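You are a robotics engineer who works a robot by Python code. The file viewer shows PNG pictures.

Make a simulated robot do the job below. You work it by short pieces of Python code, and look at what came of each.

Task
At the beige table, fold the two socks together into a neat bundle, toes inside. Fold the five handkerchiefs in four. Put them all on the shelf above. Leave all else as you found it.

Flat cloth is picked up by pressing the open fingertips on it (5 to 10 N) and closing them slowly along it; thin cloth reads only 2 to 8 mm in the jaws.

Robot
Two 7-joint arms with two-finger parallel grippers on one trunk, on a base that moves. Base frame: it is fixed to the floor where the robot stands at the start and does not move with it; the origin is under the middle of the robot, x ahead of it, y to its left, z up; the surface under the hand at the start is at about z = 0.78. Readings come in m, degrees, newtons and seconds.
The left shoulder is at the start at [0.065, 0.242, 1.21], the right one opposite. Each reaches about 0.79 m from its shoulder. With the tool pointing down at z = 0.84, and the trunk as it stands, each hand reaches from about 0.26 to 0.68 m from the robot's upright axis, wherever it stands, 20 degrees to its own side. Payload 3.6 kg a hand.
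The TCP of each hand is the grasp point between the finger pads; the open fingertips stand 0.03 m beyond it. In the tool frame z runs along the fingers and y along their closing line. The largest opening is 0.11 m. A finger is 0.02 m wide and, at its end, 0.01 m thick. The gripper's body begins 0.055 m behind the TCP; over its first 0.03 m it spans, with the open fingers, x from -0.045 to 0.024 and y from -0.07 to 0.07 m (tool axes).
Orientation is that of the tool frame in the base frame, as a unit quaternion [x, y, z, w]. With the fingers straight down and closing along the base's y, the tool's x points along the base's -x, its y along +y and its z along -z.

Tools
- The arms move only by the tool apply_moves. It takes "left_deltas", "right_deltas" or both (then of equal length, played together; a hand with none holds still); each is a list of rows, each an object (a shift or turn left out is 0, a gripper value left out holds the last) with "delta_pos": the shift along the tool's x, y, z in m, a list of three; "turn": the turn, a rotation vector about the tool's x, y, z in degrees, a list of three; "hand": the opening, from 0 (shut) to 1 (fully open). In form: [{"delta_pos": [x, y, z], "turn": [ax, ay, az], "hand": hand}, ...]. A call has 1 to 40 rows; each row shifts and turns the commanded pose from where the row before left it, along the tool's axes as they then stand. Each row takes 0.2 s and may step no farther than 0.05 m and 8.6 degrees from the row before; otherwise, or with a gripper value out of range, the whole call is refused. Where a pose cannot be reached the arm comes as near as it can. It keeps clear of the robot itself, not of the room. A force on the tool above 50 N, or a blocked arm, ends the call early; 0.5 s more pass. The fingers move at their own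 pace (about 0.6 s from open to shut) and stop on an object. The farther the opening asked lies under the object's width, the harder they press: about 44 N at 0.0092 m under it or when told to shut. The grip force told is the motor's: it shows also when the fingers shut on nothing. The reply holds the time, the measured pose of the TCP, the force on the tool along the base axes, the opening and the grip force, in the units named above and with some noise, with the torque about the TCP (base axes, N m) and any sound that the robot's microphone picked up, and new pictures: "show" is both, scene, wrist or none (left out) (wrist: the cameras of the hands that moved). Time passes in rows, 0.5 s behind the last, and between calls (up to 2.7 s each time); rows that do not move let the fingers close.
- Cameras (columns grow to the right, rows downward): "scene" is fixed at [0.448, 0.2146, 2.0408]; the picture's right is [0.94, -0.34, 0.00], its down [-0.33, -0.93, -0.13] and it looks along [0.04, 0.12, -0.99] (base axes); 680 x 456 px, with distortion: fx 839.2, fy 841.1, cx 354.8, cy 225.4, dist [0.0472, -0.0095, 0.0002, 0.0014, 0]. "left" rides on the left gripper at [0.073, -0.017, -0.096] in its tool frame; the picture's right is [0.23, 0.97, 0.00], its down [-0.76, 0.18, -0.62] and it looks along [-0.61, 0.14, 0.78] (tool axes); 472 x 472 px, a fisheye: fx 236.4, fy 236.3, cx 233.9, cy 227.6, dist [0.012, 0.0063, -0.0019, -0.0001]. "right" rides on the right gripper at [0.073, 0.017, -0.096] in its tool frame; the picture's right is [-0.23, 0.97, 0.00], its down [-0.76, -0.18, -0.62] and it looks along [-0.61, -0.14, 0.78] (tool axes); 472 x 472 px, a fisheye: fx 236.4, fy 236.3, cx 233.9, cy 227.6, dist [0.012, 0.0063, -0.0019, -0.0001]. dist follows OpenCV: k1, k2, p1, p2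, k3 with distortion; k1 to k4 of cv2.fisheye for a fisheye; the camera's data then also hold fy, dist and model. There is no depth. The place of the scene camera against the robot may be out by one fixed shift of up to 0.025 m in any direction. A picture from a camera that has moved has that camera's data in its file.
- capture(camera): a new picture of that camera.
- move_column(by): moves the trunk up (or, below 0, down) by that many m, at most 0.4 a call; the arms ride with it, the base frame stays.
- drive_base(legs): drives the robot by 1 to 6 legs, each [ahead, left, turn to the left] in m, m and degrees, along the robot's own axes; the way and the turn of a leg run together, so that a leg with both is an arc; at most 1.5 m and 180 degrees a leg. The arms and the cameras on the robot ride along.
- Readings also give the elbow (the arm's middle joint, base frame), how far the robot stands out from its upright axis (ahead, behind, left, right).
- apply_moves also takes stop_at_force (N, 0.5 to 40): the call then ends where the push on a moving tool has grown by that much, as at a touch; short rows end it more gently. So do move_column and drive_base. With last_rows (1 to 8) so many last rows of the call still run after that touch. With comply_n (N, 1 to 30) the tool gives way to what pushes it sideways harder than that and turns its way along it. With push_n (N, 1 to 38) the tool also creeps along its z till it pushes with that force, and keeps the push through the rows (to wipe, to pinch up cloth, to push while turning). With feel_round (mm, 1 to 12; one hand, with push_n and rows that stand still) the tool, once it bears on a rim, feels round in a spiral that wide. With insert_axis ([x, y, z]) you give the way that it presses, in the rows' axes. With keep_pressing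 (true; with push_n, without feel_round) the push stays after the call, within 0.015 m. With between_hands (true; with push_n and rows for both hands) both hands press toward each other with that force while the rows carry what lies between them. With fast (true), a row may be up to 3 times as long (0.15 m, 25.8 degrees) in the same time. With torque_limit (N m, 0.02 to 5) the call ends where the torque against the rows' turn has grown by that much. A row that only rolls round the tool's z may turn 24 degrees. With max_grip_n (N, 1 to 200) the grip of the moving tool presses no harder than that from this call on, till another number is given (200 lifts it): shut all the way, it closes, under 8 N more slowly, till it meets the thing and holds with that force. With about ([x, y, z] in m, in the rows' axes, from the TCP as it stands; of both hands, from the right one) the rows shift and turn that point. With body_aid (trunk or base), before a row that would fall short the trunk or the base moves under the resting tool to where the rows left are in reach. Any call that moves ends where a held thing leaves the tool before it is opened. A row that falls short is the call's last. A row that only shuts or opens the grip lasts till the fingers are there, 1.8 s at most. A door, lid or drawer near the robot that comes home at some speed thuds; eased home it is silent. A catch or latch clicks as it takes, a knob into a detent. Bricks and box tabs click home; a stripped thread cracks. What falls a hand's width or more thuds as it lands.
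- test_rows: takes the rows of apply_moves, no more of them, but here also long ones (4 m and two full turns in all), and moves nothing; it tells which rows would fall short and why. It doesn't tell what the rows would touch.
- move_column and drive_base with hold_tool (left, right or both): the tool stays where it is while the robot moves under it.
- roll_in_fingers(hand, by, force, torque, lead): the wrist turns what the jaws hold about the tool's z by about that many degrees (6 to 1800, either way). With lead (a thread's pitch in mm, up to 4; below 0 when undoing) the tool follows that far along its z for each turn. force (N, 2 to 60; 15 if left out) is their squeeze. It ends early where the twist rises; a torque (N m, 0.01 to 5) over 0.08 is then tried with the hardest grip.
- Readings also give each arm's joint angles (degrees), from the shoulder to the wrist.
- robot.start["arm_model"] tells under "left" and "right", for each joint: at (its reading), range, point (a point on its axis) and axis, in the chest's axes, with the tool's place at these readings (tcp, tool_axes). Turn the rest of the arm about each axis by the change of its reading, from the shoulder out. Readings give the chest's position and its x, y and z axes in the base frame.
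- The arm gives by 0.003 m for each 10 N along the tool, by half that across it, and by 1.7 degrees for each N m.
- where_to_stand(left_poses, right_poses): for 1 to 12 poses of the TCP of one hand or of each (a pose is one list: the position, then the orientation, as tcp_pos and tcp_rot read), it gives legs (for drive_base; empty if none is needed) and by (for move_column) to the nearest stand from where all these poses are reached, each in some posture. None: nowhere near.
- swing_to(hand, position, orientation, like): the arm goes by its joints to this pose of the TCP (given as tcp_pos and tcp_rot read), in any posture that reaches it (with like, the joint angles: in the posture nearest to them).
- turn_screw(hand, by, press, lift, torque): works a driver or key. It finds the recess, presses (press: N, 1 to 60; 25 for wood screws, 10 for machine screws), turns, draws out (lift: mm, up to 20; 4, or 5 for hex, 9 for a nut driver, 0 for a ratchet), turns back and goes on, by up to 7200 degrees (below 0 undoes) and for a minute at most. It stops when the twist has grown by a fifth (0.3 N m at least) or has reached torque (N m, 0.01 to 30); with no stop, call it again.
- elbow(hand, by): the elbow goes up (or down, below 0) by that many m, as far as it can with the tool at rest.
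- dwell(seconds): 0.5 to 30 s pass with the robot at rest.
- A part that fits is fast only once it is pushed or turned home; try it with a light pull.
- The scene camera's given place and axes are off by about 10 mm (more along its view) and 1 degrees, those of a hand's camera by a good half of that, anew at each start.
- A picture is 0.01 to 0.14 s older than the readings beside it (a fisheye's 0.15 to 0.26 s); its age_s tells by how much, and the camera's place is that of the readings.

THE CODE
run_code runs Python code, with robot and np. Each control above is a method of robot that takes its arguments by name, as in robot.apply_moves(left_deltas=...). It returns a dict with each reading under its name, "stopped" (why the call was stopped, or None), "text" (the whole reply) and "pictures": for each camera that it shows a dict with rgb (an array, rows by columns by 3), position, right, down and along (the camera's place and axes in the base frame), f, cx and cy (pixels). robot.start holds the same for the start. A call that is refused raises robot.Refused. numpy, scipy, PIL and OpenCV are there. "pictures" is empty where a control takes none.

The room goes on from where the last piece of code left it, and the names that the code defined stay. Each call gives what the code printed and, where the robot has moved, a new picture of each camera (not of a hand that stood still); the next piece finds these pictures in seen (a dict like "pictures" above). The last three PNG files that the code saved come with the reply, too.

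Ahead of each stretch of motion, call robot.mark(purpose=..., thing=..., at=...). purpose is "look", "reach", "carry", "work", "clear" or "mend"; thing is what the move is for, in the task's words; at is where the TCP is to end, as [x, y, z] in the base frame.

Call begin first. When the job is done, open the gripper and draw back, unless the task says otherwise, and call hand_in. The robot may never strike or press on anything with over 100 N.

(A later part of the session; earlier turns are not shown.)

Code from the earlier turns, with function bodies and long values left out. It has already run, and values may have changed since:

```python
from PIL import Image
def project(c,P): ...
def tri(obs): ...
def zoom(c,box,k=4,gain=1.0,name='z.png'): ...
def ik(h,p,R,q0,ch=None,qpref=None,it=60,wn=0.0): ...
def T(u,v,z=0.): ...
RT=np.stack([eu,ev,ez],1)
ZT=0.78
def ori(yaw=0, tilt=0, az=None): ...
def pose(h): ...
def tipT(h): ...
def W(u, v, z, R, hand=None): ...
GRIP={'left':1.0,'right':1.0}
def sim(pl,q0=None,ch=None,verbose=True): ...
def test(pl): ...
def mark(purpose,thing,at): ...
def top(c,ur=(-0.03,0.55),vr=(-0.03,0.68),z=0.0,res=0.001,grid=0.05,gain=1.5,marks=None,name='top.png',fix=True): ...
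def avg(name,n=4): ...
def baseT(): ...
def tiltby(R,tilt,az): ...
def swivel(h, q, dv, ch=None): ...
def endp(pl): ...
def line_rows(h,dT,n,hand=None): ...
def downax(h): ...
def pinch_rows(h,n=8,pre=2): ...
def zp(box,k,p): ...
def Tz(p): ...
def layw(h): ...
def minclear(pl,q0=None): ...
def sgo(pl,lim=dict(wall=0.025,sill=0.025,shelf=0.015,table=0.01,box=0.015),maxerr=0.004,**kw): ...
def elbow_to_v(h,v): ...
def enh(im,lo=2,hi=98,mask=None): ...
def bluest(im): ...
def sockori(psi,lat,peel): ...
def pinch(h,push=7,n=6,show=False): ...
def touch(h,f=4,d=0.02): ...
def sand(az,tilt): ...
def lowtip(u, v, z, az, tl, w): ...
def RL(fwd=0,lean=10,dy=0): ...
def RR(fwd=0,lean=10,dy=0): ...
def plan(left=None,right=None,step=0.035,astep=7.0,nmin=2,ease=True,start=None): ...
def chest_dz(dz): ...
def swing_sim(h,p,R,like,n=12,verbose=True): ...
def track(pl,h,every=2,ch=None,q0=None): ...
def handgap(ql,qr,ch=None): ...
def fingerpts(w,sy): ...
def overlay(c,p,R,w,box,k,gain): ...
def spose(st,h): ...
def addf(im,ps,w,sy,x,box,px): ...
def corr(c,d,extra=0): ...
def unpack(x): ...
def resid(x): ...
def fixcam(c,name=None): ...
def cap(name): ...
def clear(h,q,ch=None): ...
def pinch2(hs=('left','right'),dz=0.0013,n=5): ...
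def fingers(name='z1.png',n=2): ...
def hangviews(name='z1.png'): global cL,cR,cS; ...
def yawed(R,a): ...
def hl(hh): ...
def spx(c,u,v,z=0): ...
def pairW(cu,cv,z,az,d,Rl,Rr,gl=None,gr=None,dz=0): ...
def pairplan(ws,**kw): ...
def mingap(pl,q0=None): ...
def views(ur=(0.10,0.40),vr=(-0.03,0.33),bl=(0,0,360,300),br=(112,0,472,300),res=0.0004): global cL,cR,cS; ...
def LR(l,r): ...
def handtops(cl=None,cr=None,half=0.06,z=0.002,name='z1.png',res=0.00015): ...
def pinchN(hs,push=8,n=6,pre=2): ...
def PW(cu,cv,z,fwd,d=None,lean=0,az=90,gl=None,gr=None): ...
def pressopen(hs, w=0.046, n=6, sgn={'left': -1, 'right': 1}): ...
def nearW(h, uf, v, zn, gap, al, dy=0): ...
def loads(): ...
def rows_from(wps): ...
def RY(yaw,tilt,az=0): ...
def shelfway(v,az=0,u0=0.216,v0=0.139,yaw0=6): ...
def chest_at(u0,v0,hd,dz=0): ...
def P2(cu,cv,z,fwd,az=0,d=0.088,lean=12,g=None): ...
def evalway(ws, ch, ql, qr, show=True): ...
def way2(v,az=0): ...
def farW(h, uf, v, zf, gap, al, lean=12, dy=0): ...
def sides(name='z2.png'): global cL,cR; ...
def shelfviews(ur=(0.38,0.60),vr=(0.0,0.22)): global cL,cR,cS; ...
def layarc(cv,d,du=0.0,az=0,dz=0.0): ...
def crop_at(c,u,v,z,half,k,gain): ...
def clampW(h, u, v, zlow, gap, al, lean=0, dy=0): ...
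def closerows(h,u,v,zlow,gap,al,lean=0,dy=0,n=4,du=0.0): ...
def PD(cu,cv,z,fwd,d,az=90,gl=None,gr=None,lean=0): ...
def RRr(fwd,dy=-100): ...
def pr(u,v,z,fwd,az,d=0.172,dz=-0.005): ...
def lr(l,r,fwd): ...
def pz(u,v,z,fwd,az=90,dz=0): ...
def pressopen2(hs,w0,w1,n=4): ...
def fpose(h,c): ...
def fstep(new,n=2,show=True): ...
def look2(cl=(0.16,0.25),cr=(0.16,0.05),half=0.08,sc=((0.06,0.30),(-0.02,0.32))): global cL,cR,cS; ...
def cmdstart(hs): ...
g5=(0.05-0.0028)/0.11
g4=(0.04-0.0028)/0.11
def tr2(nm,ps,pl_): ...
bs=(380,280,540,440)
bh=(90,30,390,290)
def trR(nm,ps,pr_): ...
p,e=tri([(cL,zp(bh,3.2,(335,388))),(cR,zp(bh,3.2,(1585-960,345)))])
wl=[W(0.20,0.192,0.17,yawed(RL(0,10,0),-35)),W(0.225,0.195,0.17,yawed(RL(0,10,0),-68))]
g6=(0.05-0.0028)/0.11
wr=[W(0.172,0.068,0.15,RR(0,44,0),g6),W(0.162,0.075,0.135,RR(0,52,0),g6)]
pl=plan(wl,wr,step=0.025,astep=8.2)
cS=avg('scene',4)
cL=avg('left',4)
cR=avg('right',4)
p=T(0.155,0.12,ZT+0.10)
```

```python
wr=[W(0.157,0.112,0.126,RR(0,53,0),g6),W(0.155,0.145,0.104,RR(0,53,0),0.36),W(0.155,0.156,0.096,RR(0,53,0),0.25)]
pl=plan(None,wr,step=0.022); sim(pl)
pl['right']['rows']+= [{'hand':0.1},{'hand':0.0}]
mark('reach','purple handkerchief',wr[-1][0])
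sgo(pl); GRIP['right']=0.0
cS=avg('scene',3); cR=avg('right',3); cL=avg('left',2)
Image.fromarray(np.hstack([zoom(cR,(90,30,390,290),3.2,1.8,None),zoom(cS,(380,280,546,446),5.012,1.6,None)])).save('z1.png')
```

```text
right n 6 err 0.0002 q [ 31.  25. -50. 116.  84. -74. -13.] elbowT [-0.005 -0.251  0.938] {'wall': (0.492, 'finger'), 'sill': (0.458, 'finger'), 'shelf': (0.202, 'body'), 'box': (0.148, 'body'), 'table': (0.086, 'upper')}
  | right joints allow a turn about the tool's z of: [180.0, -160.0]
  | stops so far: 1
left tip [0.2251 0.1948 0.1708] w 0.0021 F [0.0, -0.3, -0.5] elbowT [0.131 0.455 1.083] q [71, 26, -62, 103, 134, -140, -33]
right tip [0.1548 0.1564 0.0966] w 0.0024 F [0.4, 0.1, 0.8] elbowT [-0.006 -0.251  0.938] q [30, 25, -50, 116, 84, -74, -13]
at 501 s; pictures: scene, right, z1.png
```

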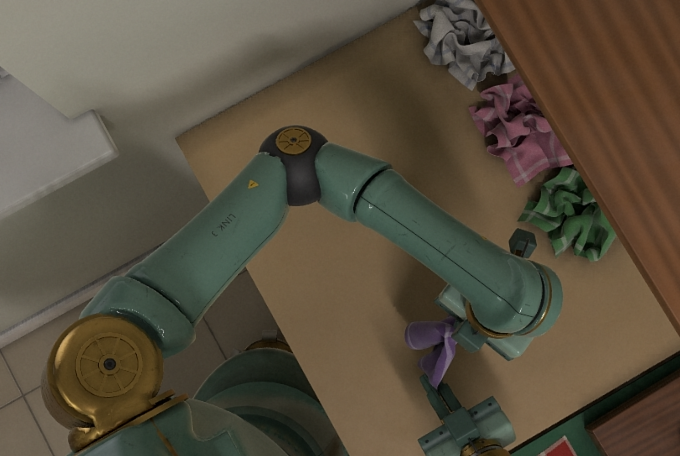

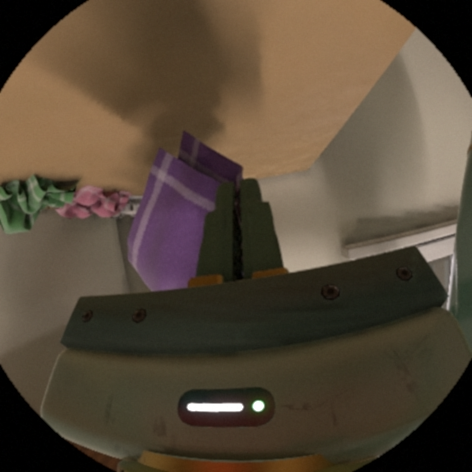

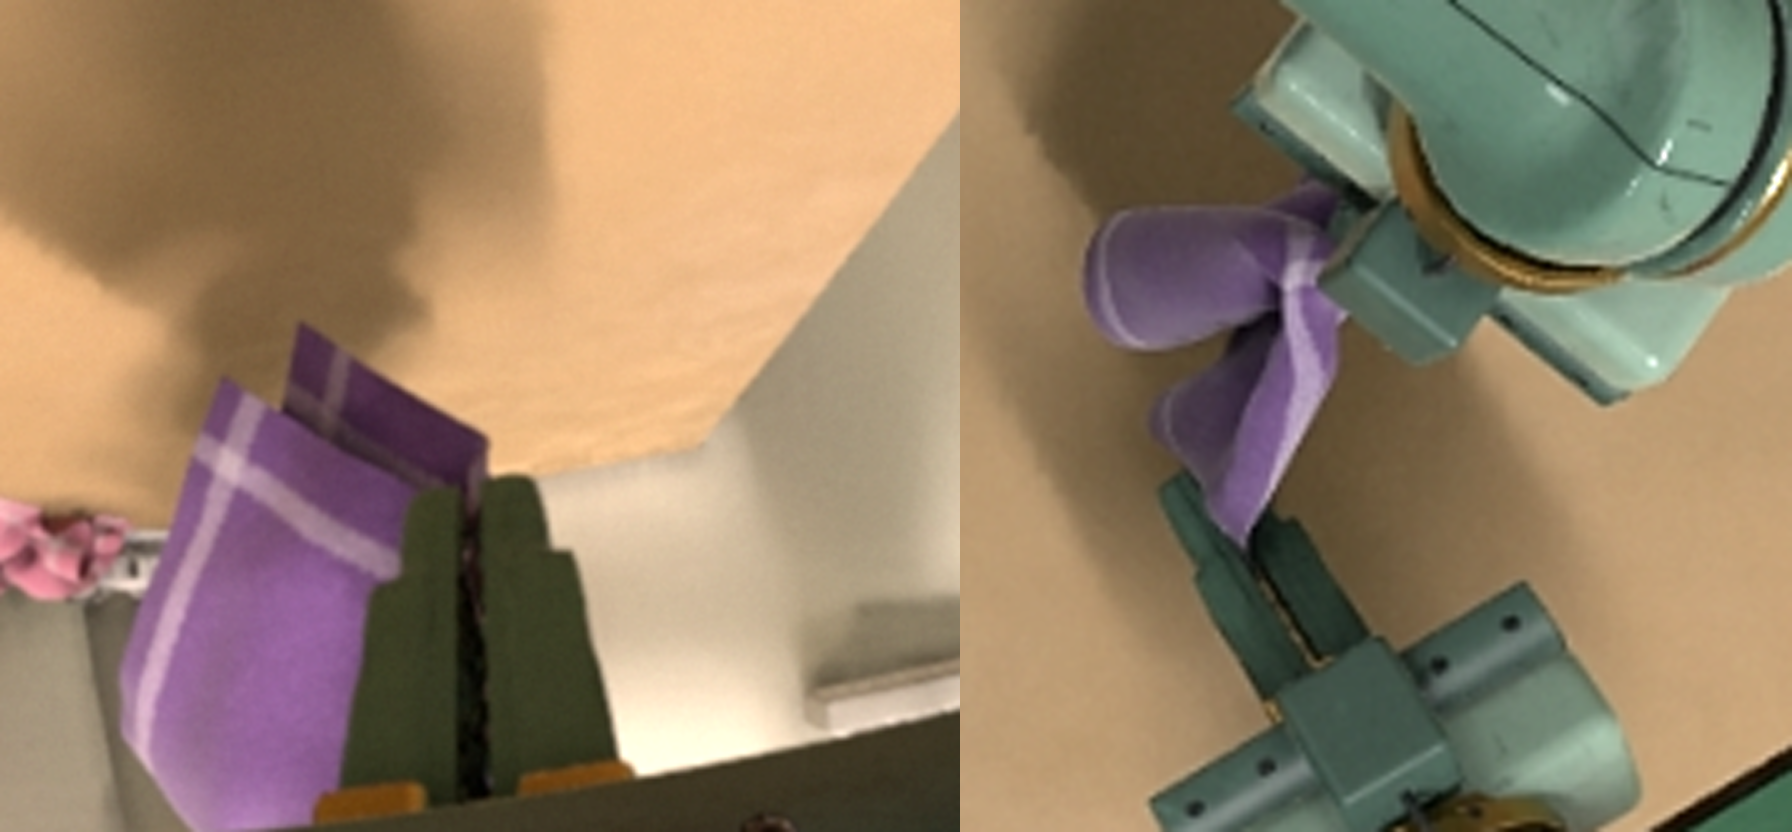

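```python
def Rft(f,t):
    # tool frame from finger direction f and the direction t = -x, both in the table frame
    f=np.array(f,float); f/=np.linalg.norm(f); x=-np.array(t,float); x-=f*(x@f); x/=np.linalg.norm(x)
    return RT@np.c_[x,np.cross(f,x),f]
RLy=yawed(RL(0,10,0),-68)
wl=[W(0.226,0.197,0.174,RLy,0.25),W(0.24,0.23,0.20,yawed(RL(0,8,0),-55),g4),W(0.27,0.29,0.16,yawed(RL(0,5,0),-30),g4),W(0.295,0.325,0.10,yawed(RL(0,0,0),-8),g4),W(0.30,0.335,0.08,RL(0,0,0),g4)]
f=(0,0.87,-0.5)
wr=[W(0.155,0.156,0.099,RR(0,53,0)),W(0.15,0.145,0.13,RR(0,55,0)),W(0.14,0.135,0.19,Rft(f,(-0.64,0.38,0.66))),W(0.12,0.13,0.245,Rft(f,(-1,0.05,0.09))),W(0.08,0.13,0.27,Rft(f,(-0.87,-0.25,-0.43)))]
pl=plan(wl,wr,step=0.03,astep=8.2); sim(pl); print(mingap(pl)); test(pl)
```

```text
left n 22 err 0.0002 q [  60.   39.  -58.   94.  103. -120.   -4.] elbowT [0.078 0.52  1.056] {'wall': (0.057, 'upper'), 'sill': (0.064, 'upper'), 'shelf': (0.037, 'fore'), 'box': (0.251, 'finger'), 'table': (0.162, 'body')}
right n 22 err 0.0226 q [ 42.  31. -43. 143.  94. -83. -99.] elbowT [ 0.036 -0.286  0.982] {'wall': (0.492, 'finger'), 'sill': (0.464, 'finger'), 'shelf': (0.173, 'cam'), 'box': (0.149, 'body'), 'table': (0.085, 'upper')}
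(0.065, 'body', 'body')
test: right hand would fall short: row 21, 22 (row 21: joint 4 at its end (1 is at the shoulder); short by 0.006 m and 3.0 degrees; the last pose is in reach with the trunk moved by 0.05 m; with body_aid the robot looks for a place from which the rows are in reach)
at 501 s; pictures: scene
```

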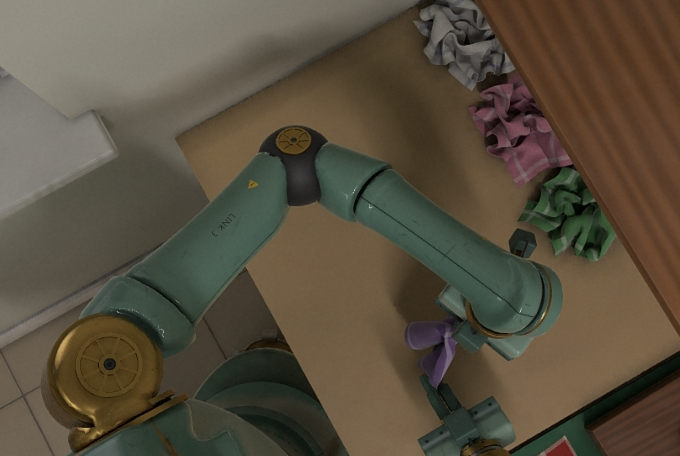

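```python
ql=np.array([52,17,-52,83,88,-125,-93.]); qr=np.array([68,-6,-97,94,95,-108,127.])
for cu,cv,az in [(0.17,0.15,-90),(0.20,0.15,-90),(0.2,0.18,-60),(0.2,0.18,-40),(0.2,0.18,-20),(0.2,0.15,0)]:
    (pl_,Rl,_),(pr_,Rr,_)=P2(cu,cv,0.003,0,az,d=0.088,lean=12)
    a=ql.copy(); a[6]+=az+90; b=qr.copy(); b[6]-=az+90
    a,e1,_,_=ik('left',pl_,Rl,a,it=150); b,e2,_,_=ik('right',pr_,Rr,b,it=150)
    print(cu,cv,az,round(e1,4),round(e2,4),a.round(0),b.round(0),handgap(a,b),clear('left',a)[0]['sill'])
```

```text
0.17 0.15 -90 0.0 0.0 [  49.   11.  -59.   84.  100. -133.  -73.] [  68.    4. -102.  104.   80. -107.  140.] (0.027, 'fore', 'body') (0.15, 'upper')
0.2 0.15 -90 0.0 0.0 [  52.    8.  -57.   76.   97. -131.  -80.] [  68.    4. -100.  100.   80. -105.  134.] (0.022, 'fore', 'body') (0.165, 'upper')
0.2 0.18 -60 0.0001 0.0 [  46.   19.  -51.   87.   98. -127.  -56.] [ 65.   8. -96. 101.  76. -99.  97.] (0.035, 'body', 'body') (0.114, 'upper')
0.2 0.18 -40 0.0 0.0 [  42.   23.  -49.   94.   95. -123.  -39.] [ 64.  12. -92. 101.  76. -94.  70.] (0.035, 'body', 'body') (0.089, 'upper')
0.2 0.18 -20 0.0 0.0001 [  38.   27.  -47.  101.   91. -118.  -20.] [ 63.  14. -88.  99.  80. -91.  42.] (0.035, 'body', 'body') (0.06, 'upper')
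0.2 0.15 0 0.0001 0.0 [  36.   26.  -50.  107.   84. -115.    3.] [ 63.  19. -85.  97.  86. -90.  14.] (0.035, 'body', 'body') (0.063, 'upper')
at 501 s; pictures: none, as the robot has not moved
```

```python
f=(0,0.87,-0.5); f2=(-0.1,0.8,-0.6)
wr=[W(0.155,0.156,0.099,RR(0,53,0)),W(0.15,0.148,0.13,RR(0,55,0)),W(0.14,0.145,0.185,Rft(f,(-0.64,0.38,0.66))),W(0.125,0.148,0.235,Rft(f2,(-1,0.05,0.09))),W(0.11,0.15,0.265,Rft(f2,(-0.87,-0.3,-0.4)))]
pl=plan(wl,wr,step=0.03,astep=8.2); sim(pl); print(mingap(pl)); test(pl)
mark('mend','purple handkerchief',wr[-1][0])
sgo(pl,quiet=True)
for _ in range(4): cap('scene')
cS=avg('scene',3); cR=avg('right',3)
Image.fromarray(np.hstack([zoom(cR,(60,0,420,290),2.8,1.8,None),zoom(cS,(320,280,496,456),4.614,1.6,None)])).save('z1.png')
```

```text
left n 23 err 0.0001 q [  60.   39.  -58.   94.  103. -120.   -4.] elbowT [0.078 0.52  1.056] {'wall': (0.057, 'upper'), 'sill': (0.064, 'upper'), 'shelf': (0.037, 'fore'), 'box': (0.251, 'finger'), 'table': (0.162, 'body')}
right n 23 err 0.0002 q [ 52.  25. -47. 133. 105. -91. -99.] elbowT [ 0.081 -0.252  1.004] {'wall': (0.492, 'finger'), 'sill': (0.449, 'finger'), 'shelf': (0.146, 'cam'), 'box': (0.149, 'body'), 'table': (0.085, 'upper')}
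(0.065, 'body', 'body')
test: every row is in reach
at 507 s; pictures: scene, right, left, z1.png
```

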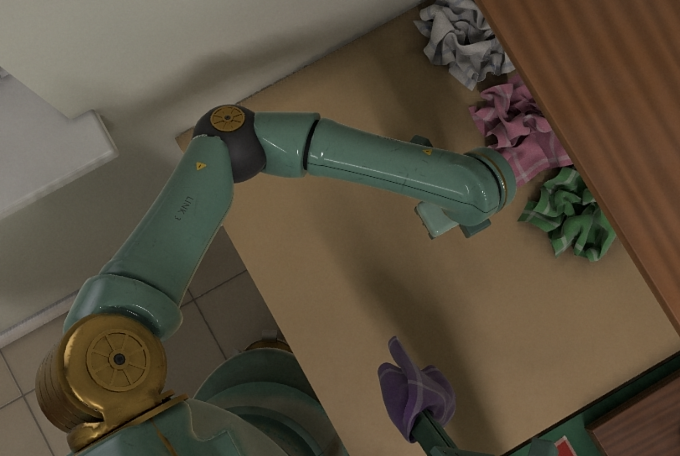

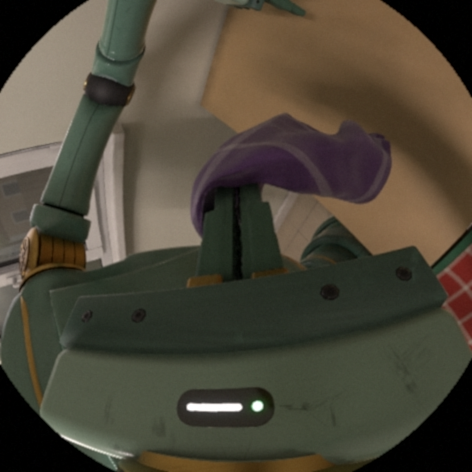

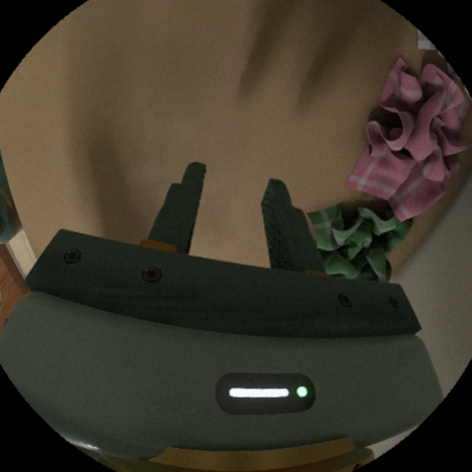

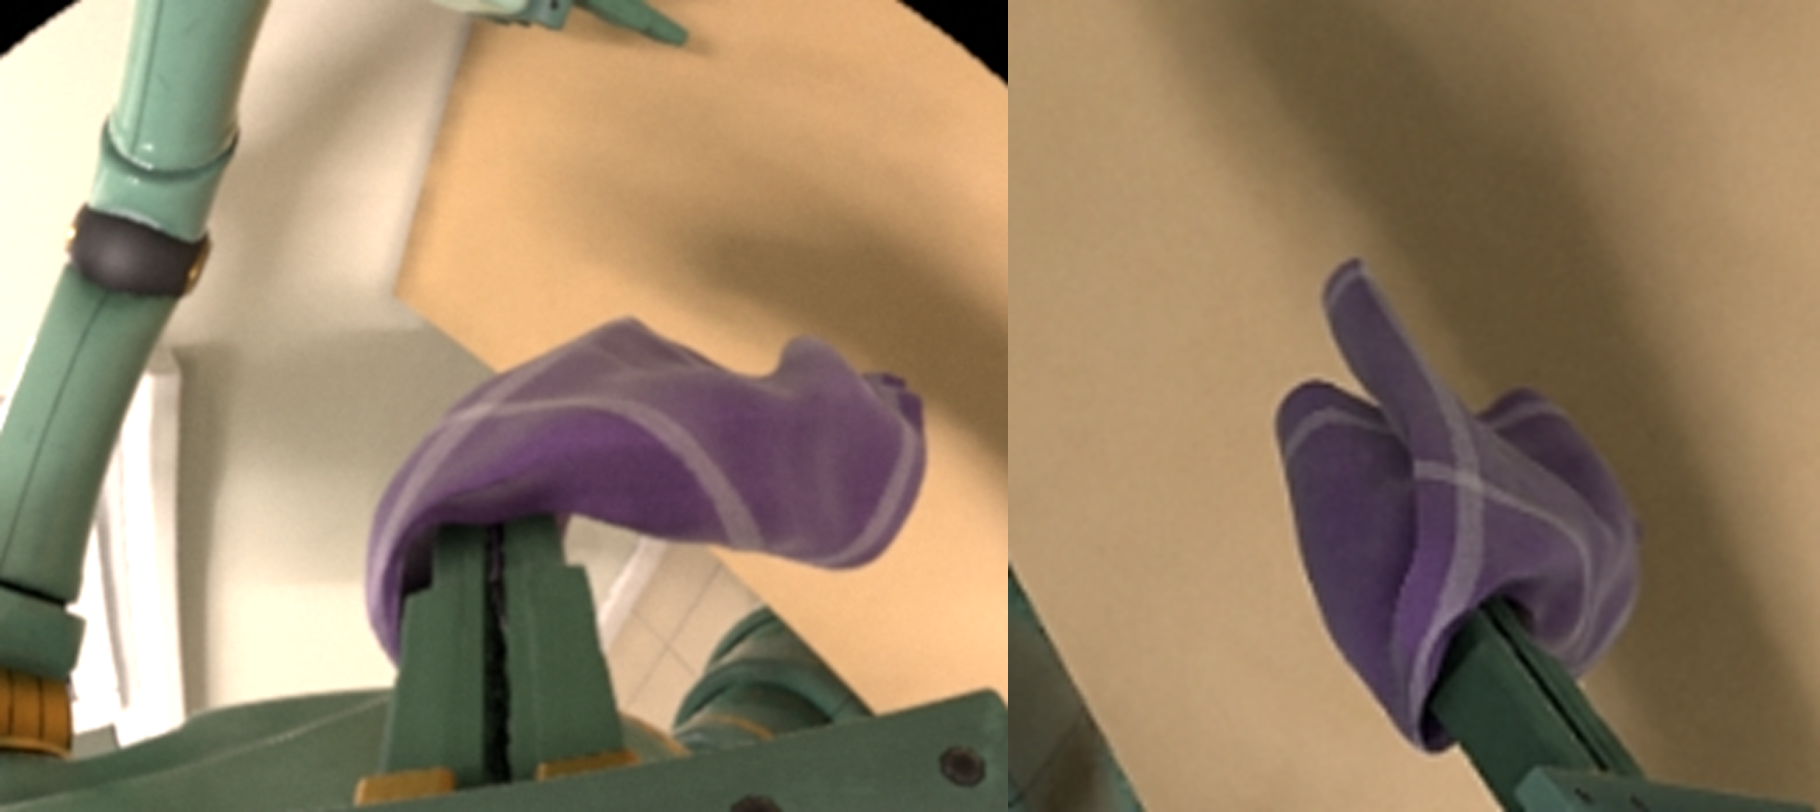

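```python
wr=[W(0.14,0.135,0.262,Rft((0.1,0.45,-0.89),(-1,0,-0.1))),W(0.18,0.12,0.26,Rft((0.45,0.05,-0.89),(-0.89,0,-0.45)))]
pl=plan(None,wr,step=0.03,astep=8.2); sim(pl); test(pl)
sgo(pl,quiet=True)
for _ in range(4): cap('scene')
cS=avg('scene',3); cR=avg('right',3)
Image.fromarray(np.hstack([zoom(cR,(60,0,420,290),2.8,1.8,None),zoom(cS,(350,280,526,456),4.614,1.6,None)])).save('z1.png')
```

```text
right n 12 err 0.0000 q [ 102.   10.  -86.  124.  113. -124.  -25.] elbowT [ 0.175 -0.164  1.224] {'wall': (0.457, 'body'), 'sill': (0.421, 'body'), 'shelf': (0.133, 'cam'), 'box': (0.22, 'upper'), 'table': (0.153, 'upper')}
test: every row is in reach
at 510 s; pictures: scene, right, z1.png
```

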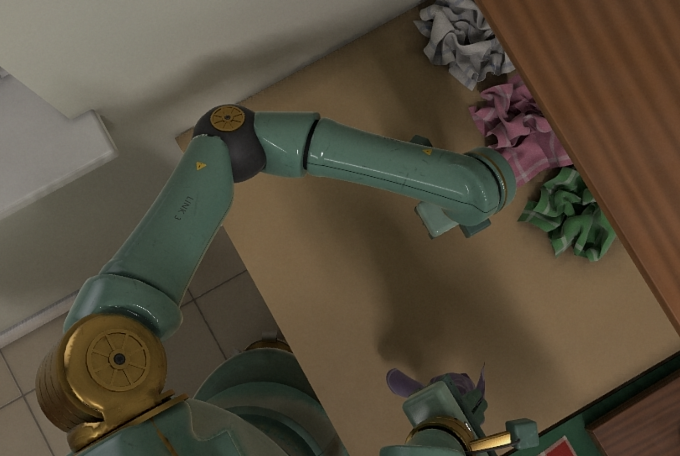

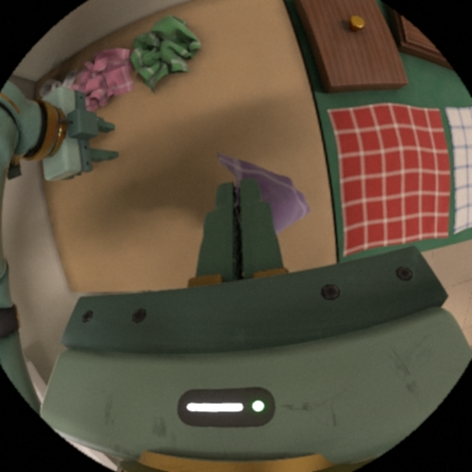

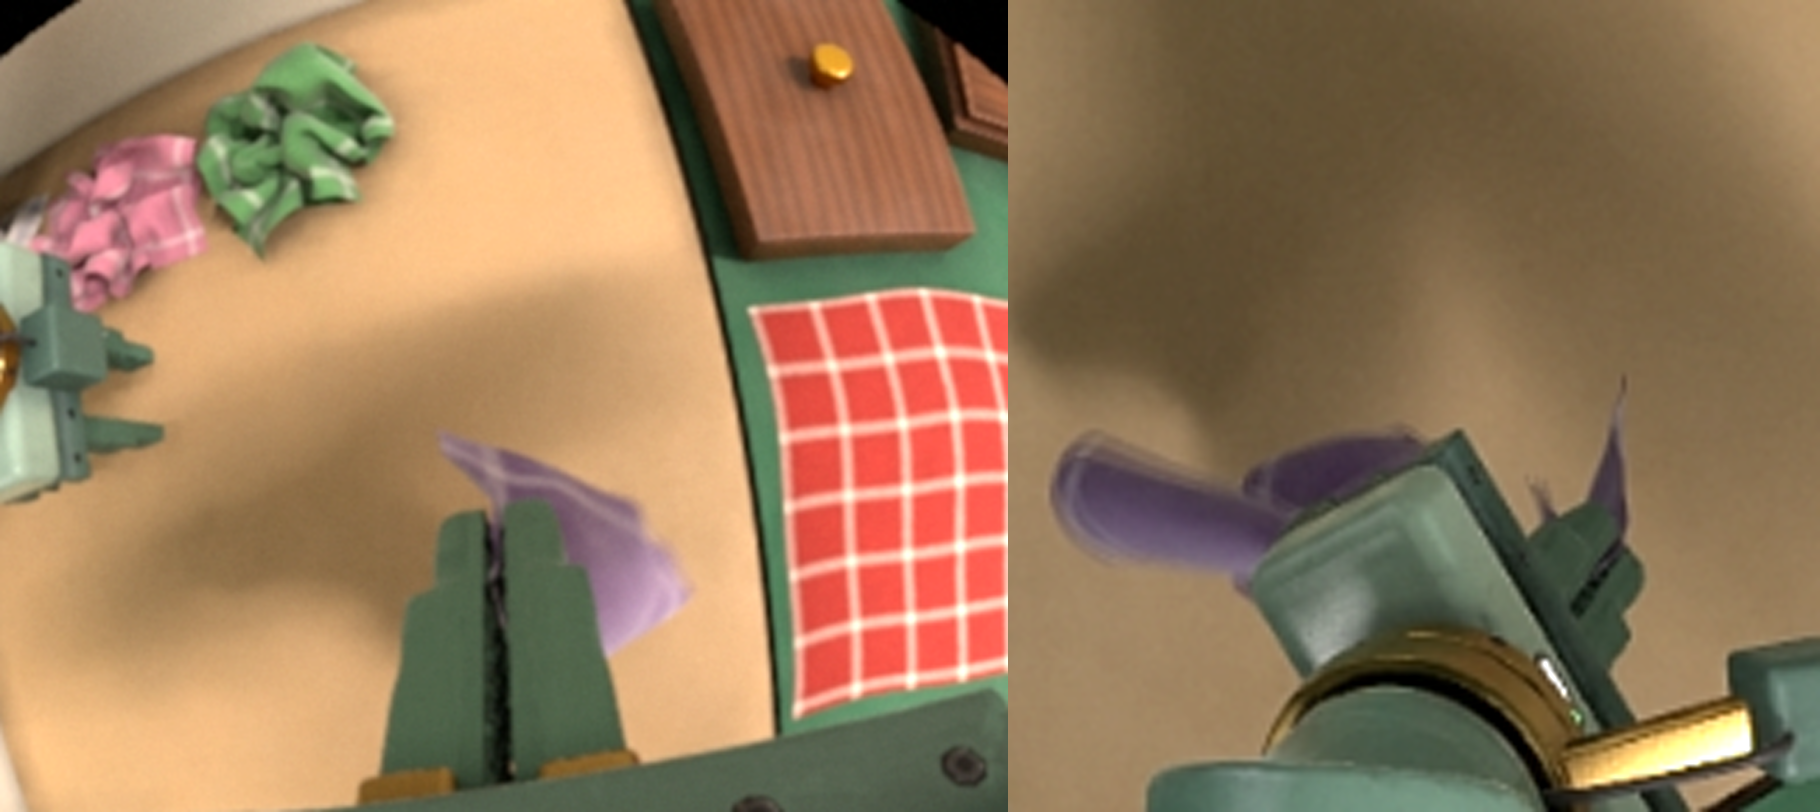

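```python
wr=[W(0.14,0.15,0.258,Rft((0.3,0.42,-0.86),(-0.5,-0.7,-0.5))),W(0.105,0.17,0.24,Rft((0.05,0.6,-0.8),(-0.25,-0.77,-0.6))),W(0.165,0.157,0.19,Rft((0.03,0.67,-0.74),(-0.5,-0.64,-0.6))),
    W(0.255,0.135,0.11,Rft((0,0.7,-0.7),(-0.82,-0.4,-0.4))),W(0.325,0.115,0.06,Rft((0,0.7,-0.7),(-0.96,-0.2,-0.2))),W(0.365,0.085,0.03,Rft((0,0.7,-0.7),(-1,0,0)))]
pl=plan(None,wr,step=0.028,astep=8.2); sim(pl); test(pl); track(pl,'right',every=3)
```

```text
right n 28 err 0.0001 q [  51.    9.  -35.   56.   97.  -88. -137.] elbowT [ 0.094 -0.17   0.989] {'wall': (0.457, 'body'), 'sill': (0.421, 'body'), 'shelf': (0.127, 'fore'), 'box': (-0.009, 'body'), 'table': (0.039, 'body')}
test: every row is in reach
0 [ 102.   10.  -86.  124.  114. -124.  -25.] [ 0.175 -0.164  1.223] 0.421 0.457 0.0
3 [  96.   11.  -81.  127.  111. -126.  -42.] [ 0.176 -0.172  1.195] 0.425 0.459 0.0
6 [  86.   13.  -74.  131.  105. -125.  -65.] [ 0.17  -0.184  1.147] 0.43 0.47 0.0
9 [  76.   14.  -67.  134.  101. -121.  -89.] [ 0.155 -0.191  1.097] 0.436 0.485 0.0
12 [  61.   15.  -58.  134.  100. -113. -118.] [ 0.12  -0.194  1.028] 0.426 0.475 0.0
15 [  48.   18.  -50.  125.   94. -104. -130.] [ 0.075 -0.215  0.981] 0.454 0.485 0.0
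18 [  42.   18.  -45.  113.   93.  -97. -135.] [ 0.053 -0.217  0.962] 0.489 0.497 0.0
21 [  42.   16.  -41.   97.   94.  -93. -138.] [ 0.052 -0.207  0.959] 0.528 0.51 0.0
24 [  45.   12.  -39.   79.   95.  -90. -139.] [ 0.069 -0.187  0.968] 0.565 0.524 0.0
27 [  50.    9.  -36.   59.   97.  -89. -138.] [ 0.09  -0.172  0.986] 0.617 0.553 0.0
at 513 s; pictures: scene
```

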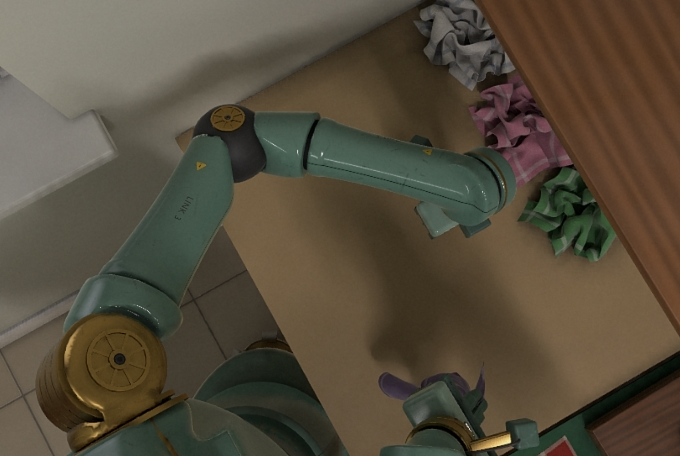

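```python
wr=[W(0.14,0.16,0.258,Rft((0.3,0.42,-0.86),(-0.5,-0.7,-0.5))),W(0.108,0.19,0.24,Rft((0.05,0.58,-0.81),(-0.25,-0.77,-0.6))),W(0.165,0.183,0.19,Rft((0.03,0.65,-0.76),(-0.5,-0.64,-0.6))),
    W(0.255,0.168,0.11,Rft((0.03,0.67,-0.74),(-0.82,-0.4,-0.4))),W(0.325,0.152,0.06,Rft((0.05,0.67,-0.74),(-0.96,-0.2,-0.2))),W(0.362,0.125,0.03,Rft((0.05,0.66,-0.75),(-1,0,0)))]
pl=plan(None,wr,step=0.028,astep=8.2); sim(pl); test(pl)
mark('mend','purple handkerchief',wr[-1][0])
sgo(pl,quiet=True)
for _ in range(2): cap('scene')
cS=avg('scene',4); cR=avg('right',3); cL=avg('left',2)
top(cS,(0.04,0.42),(0.02,0.36),res=0.0004,grid=0.02,gain=2,fix=False)
Image.fromarray(np.hstack([zoom(cR,(60,0,420,290),2.6,1.8,None),zoom(cL,(0,60,360,350),2.6,1.8,None)])).save('z1.png')
```

```text
right n 28 err 0.0001 q [  50.    5.  -37.   60.   87.  -85. -131.] elbowT [ 0.091 -0.148  0.984] {'wall': (0.455, 'finger'), 'sill': (0.408, 'finger'), 'shelf': (0.123, 'fore'), 'box': (0.018, 'body'), 'table': (0.045, 'body')}
test: every row is in reach
at 519 s; pictures: scene, right, top.png, z1.png
```

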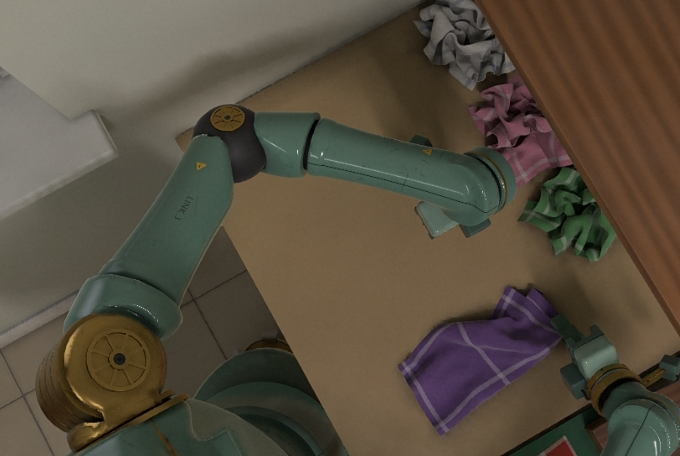

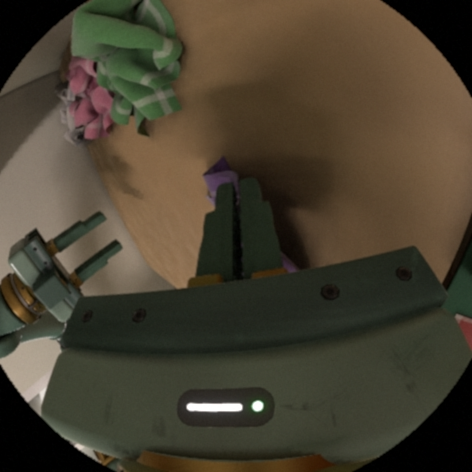

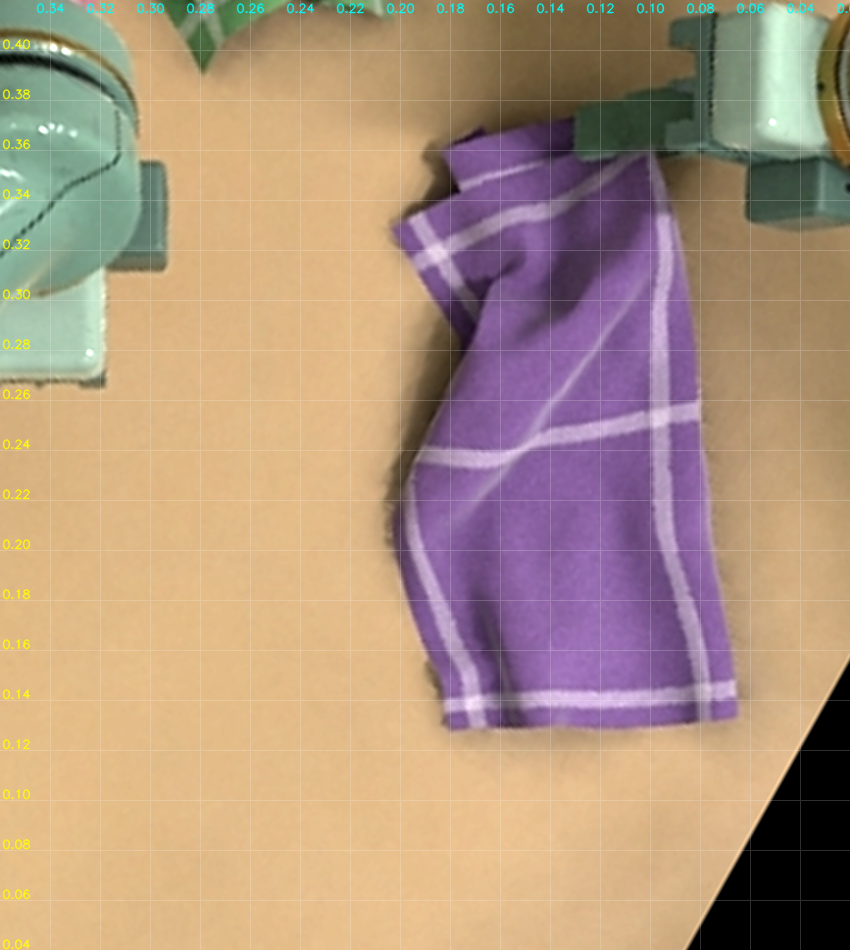

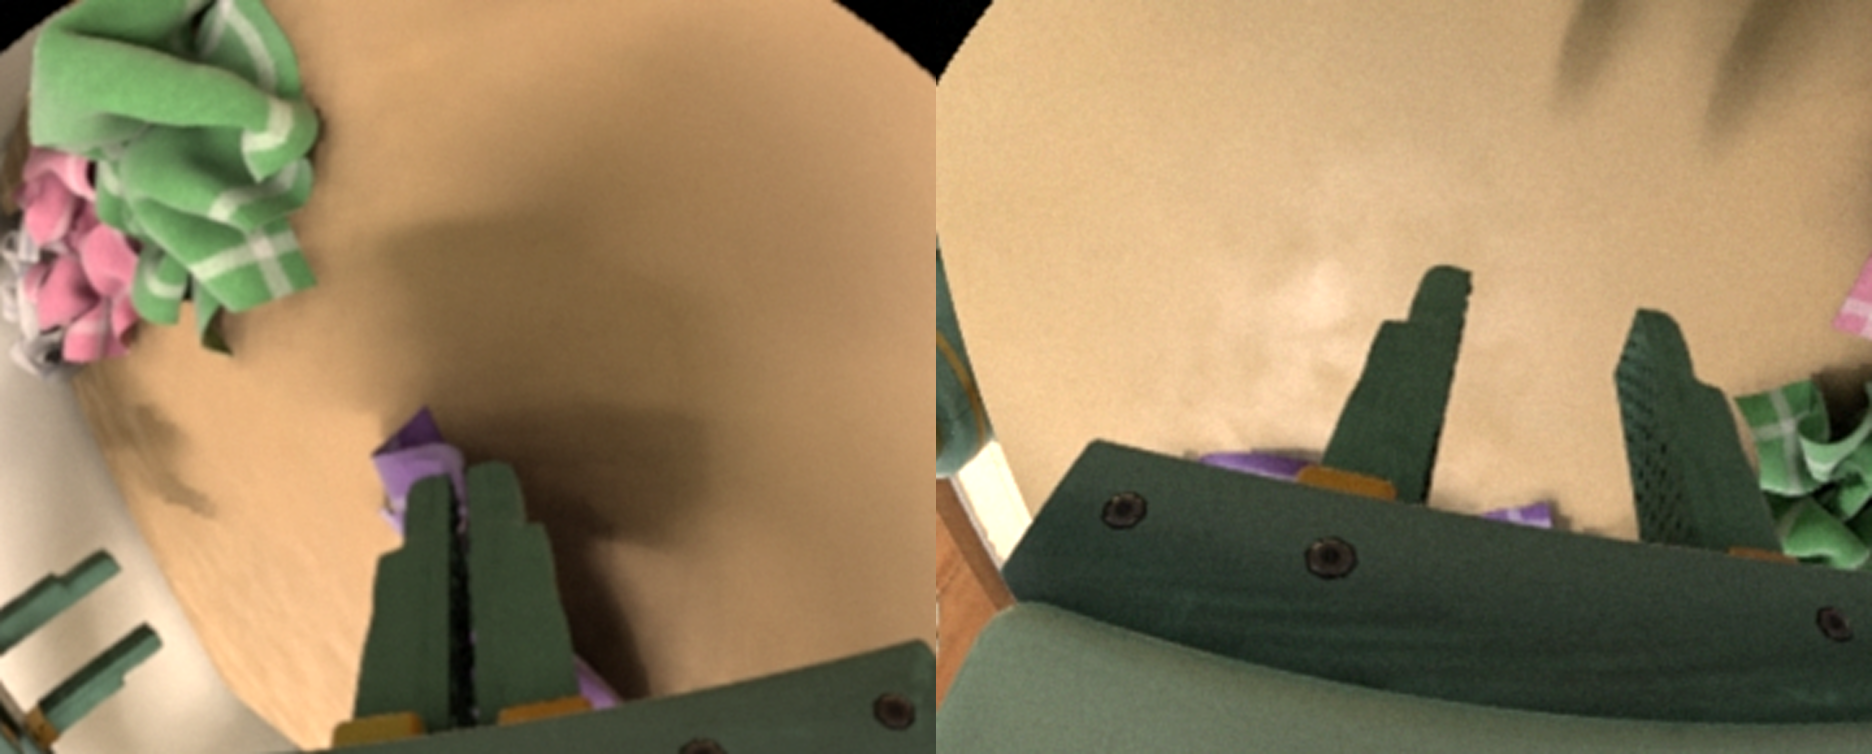

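```python
fR=Rft((0.05,0.66,-0.75),(-1,0,0))
wl_,wr_=P2(0.249,0.139,0.035,0,7,d=0.09,lean=11,g=g5)
wl=[W(0.30,0.334,0.08,RL(0,0,0)),W(0.295,0.32,0.075,RL(0,2,1)),W(0.27,0.26,0.06,RL(0,7,4),g5),W(0.25,0.205,0.045,RL(0,11,7),g5),wl_]
wr=[W(0.362,0.124,0.031,fR,0.2),W(0.358,0.10,0.06,Rft((0.05,0.55,-0.83),(-1,0,0)),0.25),W(0.315,0.075,0.07,ori(140,12,90),g5),W(0.265,0.085,0.05,RR(0,11,14),g5),wr_]
pl=plan(wl,wr,step=0.03,astep=8.2); sim(pl); print(mingap(pl)); test(pl)
```

```text
left n 17 err 0.0002 q [  52.   27.  -62.  101.   90. -108.   12.] elbowT [0.075 0.462 1.002] {'wall': (0.06, 'upper'), 'sill': (0.063, 'upper'), 'shelf': (0.07, 'fore'), 'box': (0.202, 'finger'), 'table': (0.113, 'body')}
right n 17 err 0.0002 q [  54.   13.  -61.   88.   89. -113.    0.] elbowT [ 0.096 -0.184  0.995] {'wall': (0.514, 'body'), 'sill': (0.52, 'body'), 'shelf': (0.076, 'fore'), 'box': (0.018, 'body'), 'table': (0.045, 'body')}
(0.033, 'body', 'body')
test: every row is in reach
at 519 s; pictures: scene
```

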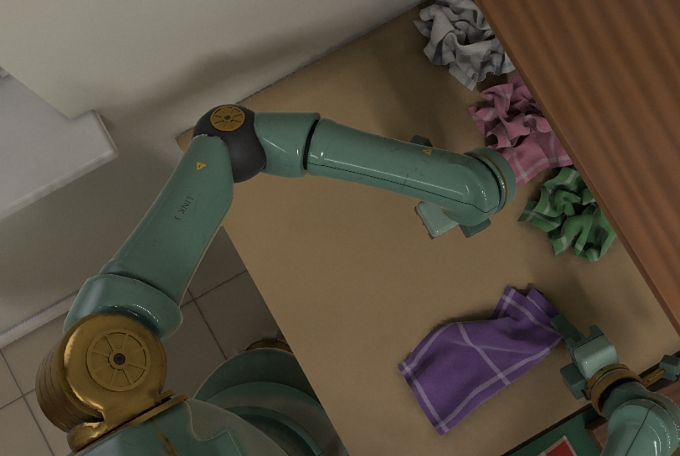

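```python
GRIP['right']=0.2
pl=plan(wl[1:],wr[1:],step=0.03,astep=8.2)
pl['right']['rows']=[{'hand':0.2,'delta_pos':[0,0,-0.001]}]+pl['right']['rows']; pl['left']['rows']=[{}]+pl['left']['rows']
pl['right']['rows'][1]['delta_pos'][2]+=0.001
mark('reach','purple handkerchief',wr_[0])
sgo(pl,quiet=True)
for _ in range(2): cap('scene')
cS=avg('scene',4); cR=avg('right',4); cL=avg('left',4)
a=top(cL,(0.11,0.40),(0.08,0.26),z=0.004,res=0.0003,grid=0.02,gain=2.0,name=None,fix=False); b=top(cR,(0.11,0.40),(0.03,0.21),z=0.004,res=0.0003,grid=0.02,gain=1.8,name=None,fix=False)
Image.fromarray(np.hstack([a,b])).save('z1.png'); print(tipT('left'),tipT('right'))
```

```text
[0.24345793 0.18315379 0.81453714] [0.25431716 0.09497325 0.81505045]
at 523 s; pictures: scene, right, left, z1.png
```

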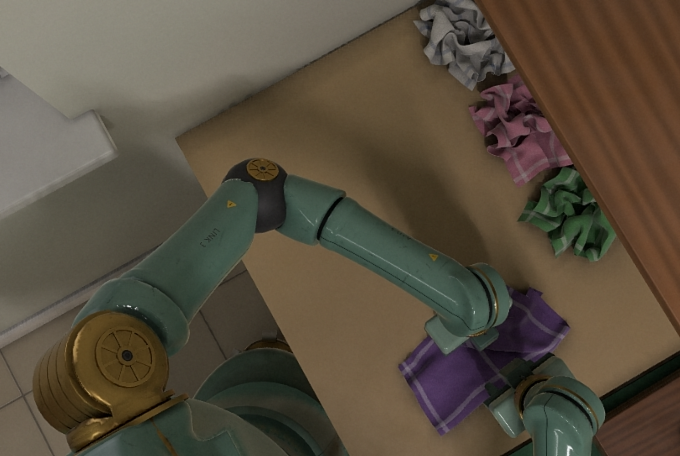

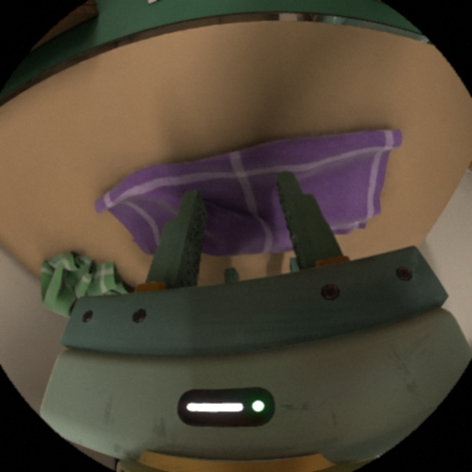

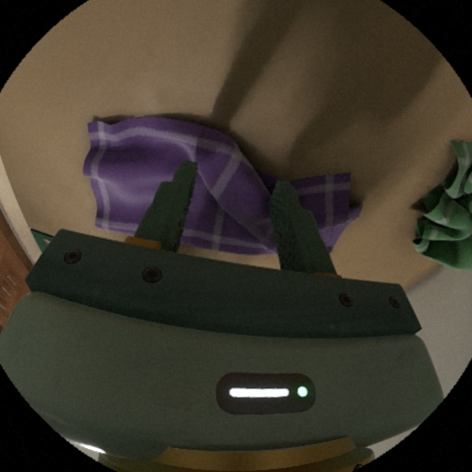

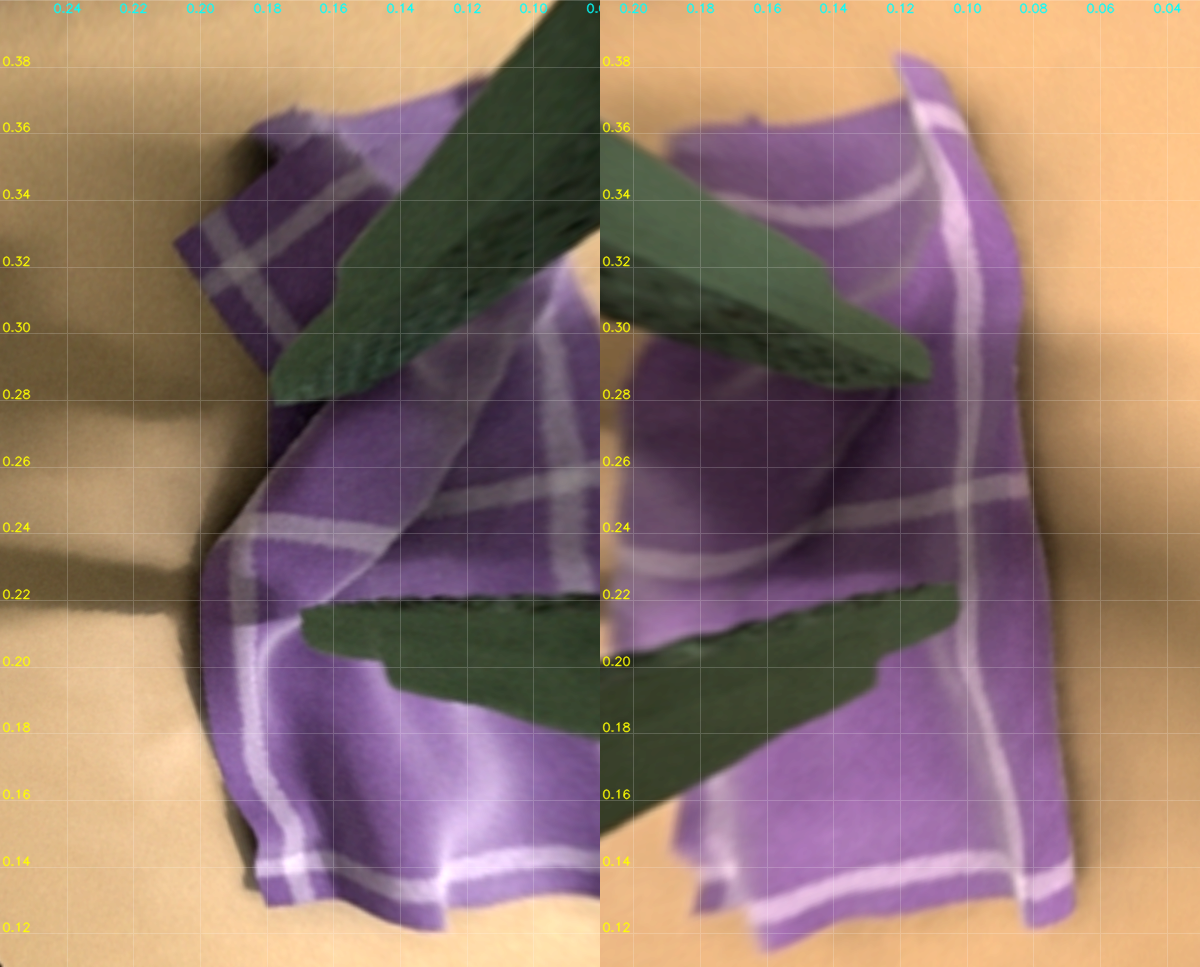

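```python
cS=avg('scene',8)
b1=(520,290,590,360); b2=(405,385,475,455); b3=(85,160,165,240); b4=(345,110,425,190)
Image.fromarray(np.vstack([np.hstack([zoom(cS,b1,8,2.2,None),zoom(cR,b3,7,2.0,None)]),np.hstack([zoom(cS,b2,8,2.2,None),zoom(cR,b4,7,2.0,None)])])).save('z1.png')
```

```text
at 523 s; pictures: z1.png
```

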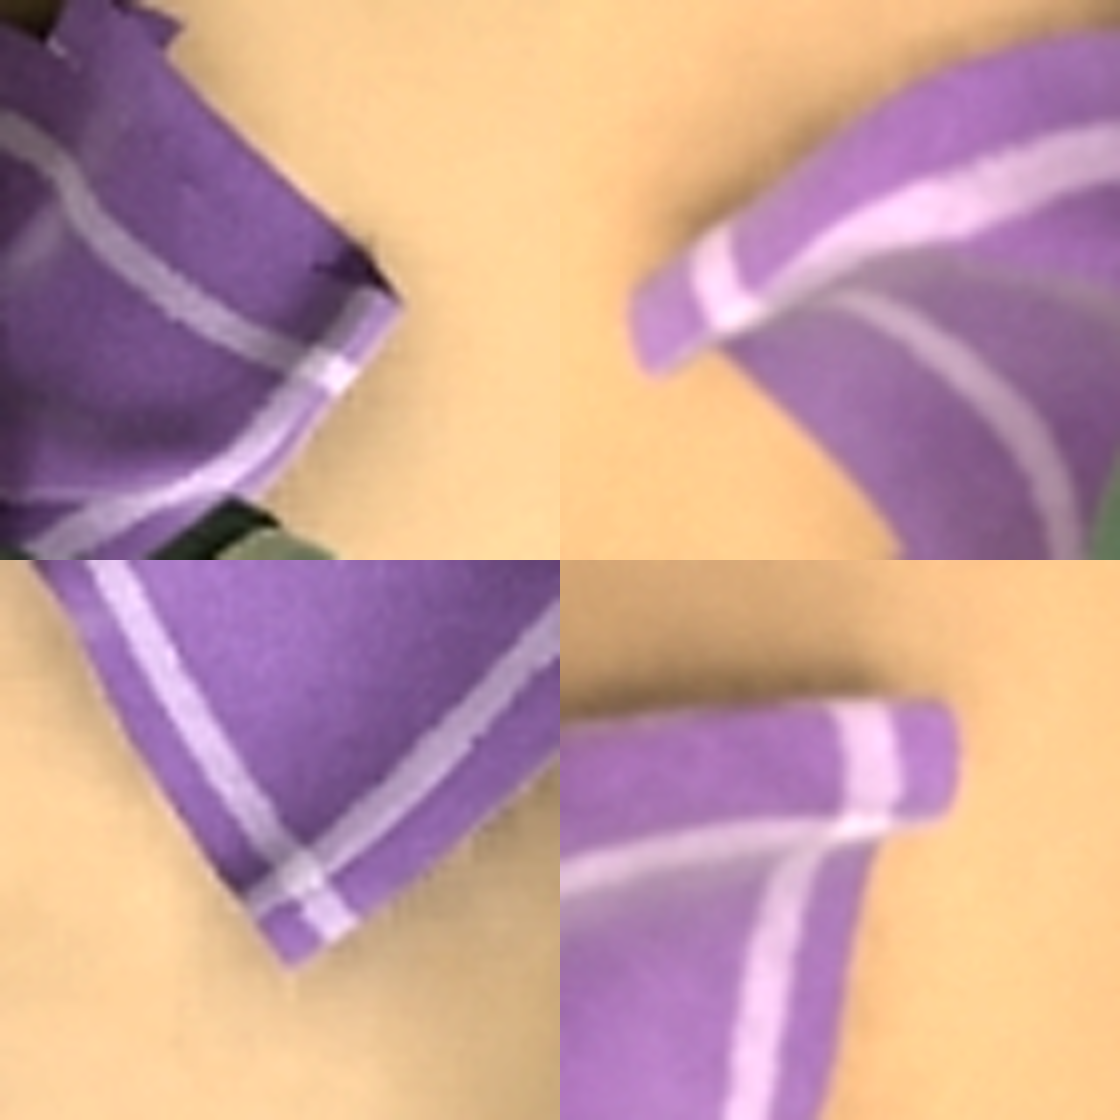

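```python
for nm,a,b in (('far cross',zp(b1,8,(335,378)),zp(b3,7,(735-560,315))),('far tip',zp(b1,8,(385,295)),zp(b3,7,(650-560,372))),('near cross',zp(b2,8,(308,885-560)),zp(b4,7,(865-560,825-560))),('near tip',zp(b2,8,(268,935-560)),zp(b4,7,(950-560,812-560)))):
    p,e=tri([(cS,a),(cR,b)]); print(nm,Tz(p).round(4),np.round(e,4))
```

```text
far cross [0.3551 0.1023 0.0178] [0.0005 0.0005]
far tip [0.3716 0.1101 0.0164] [0.0001 0.0001]
near cross [0.1432 0.0775 0.015 ] [0.0005 0.0005]
near tip [0.1329 0.0743 0.0164] [0.0001 0.0001]
at 523 s; pictures: none, as the robot has not moved
```

```python
g3=(0.036-0.0028)/0.11
wl=[W(0.215,0.18,0.042,RL(0,9,28),g4),W(0.17,0.14,0.045,RL(0,4,62),g3),W(0.147,0.085,0.038,ori(4),g3),W(0.146,0.0745,0.026,ori(8),g3)]
wr=[W(0.285,0.075,0.042,RR(0,9,30),g4),W(0.33,0.08,0.045,RR(2,4,66),g3),W(0.355,0.10,0.038,tiltby(ori(192),3,0),g3),W(0.357,0.103,0.028,tiltby(ori(198),4,0),g3)]
pl=plan(wl,wr,step=0.03,astep=8.2); sim(pl); print(mingap(pl)); test(pl)
```

```text
left n 14 err 0.0002 q [  56.    8.  -80.  101.   93. -124.  137.] elbowT [0.101 0.359 0.997] {'wall': (0.113, 'upper'), 'sill': (0.085, 'upper'), 'shelf': (0.147, 'fore'), 'box': (0.138, 'body'), 'table': (0.108, 'body')}
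right n 14 err 0.0000 q [  65.   -3.  -63.   53.   78. -106. -116.] elbowT [ 0.132 -0.096  1.045] {'wall': (0.469, 'body'), 'sill': (0.519, 'body'), 'shelf': (0.088, 'fore'), 'box': (0.06, 'finger'), 'table': (0.106, 'body')}
(0.001, 'fore', 'fore')
test: every row is in reach
at 523 s; pictures: scene
```

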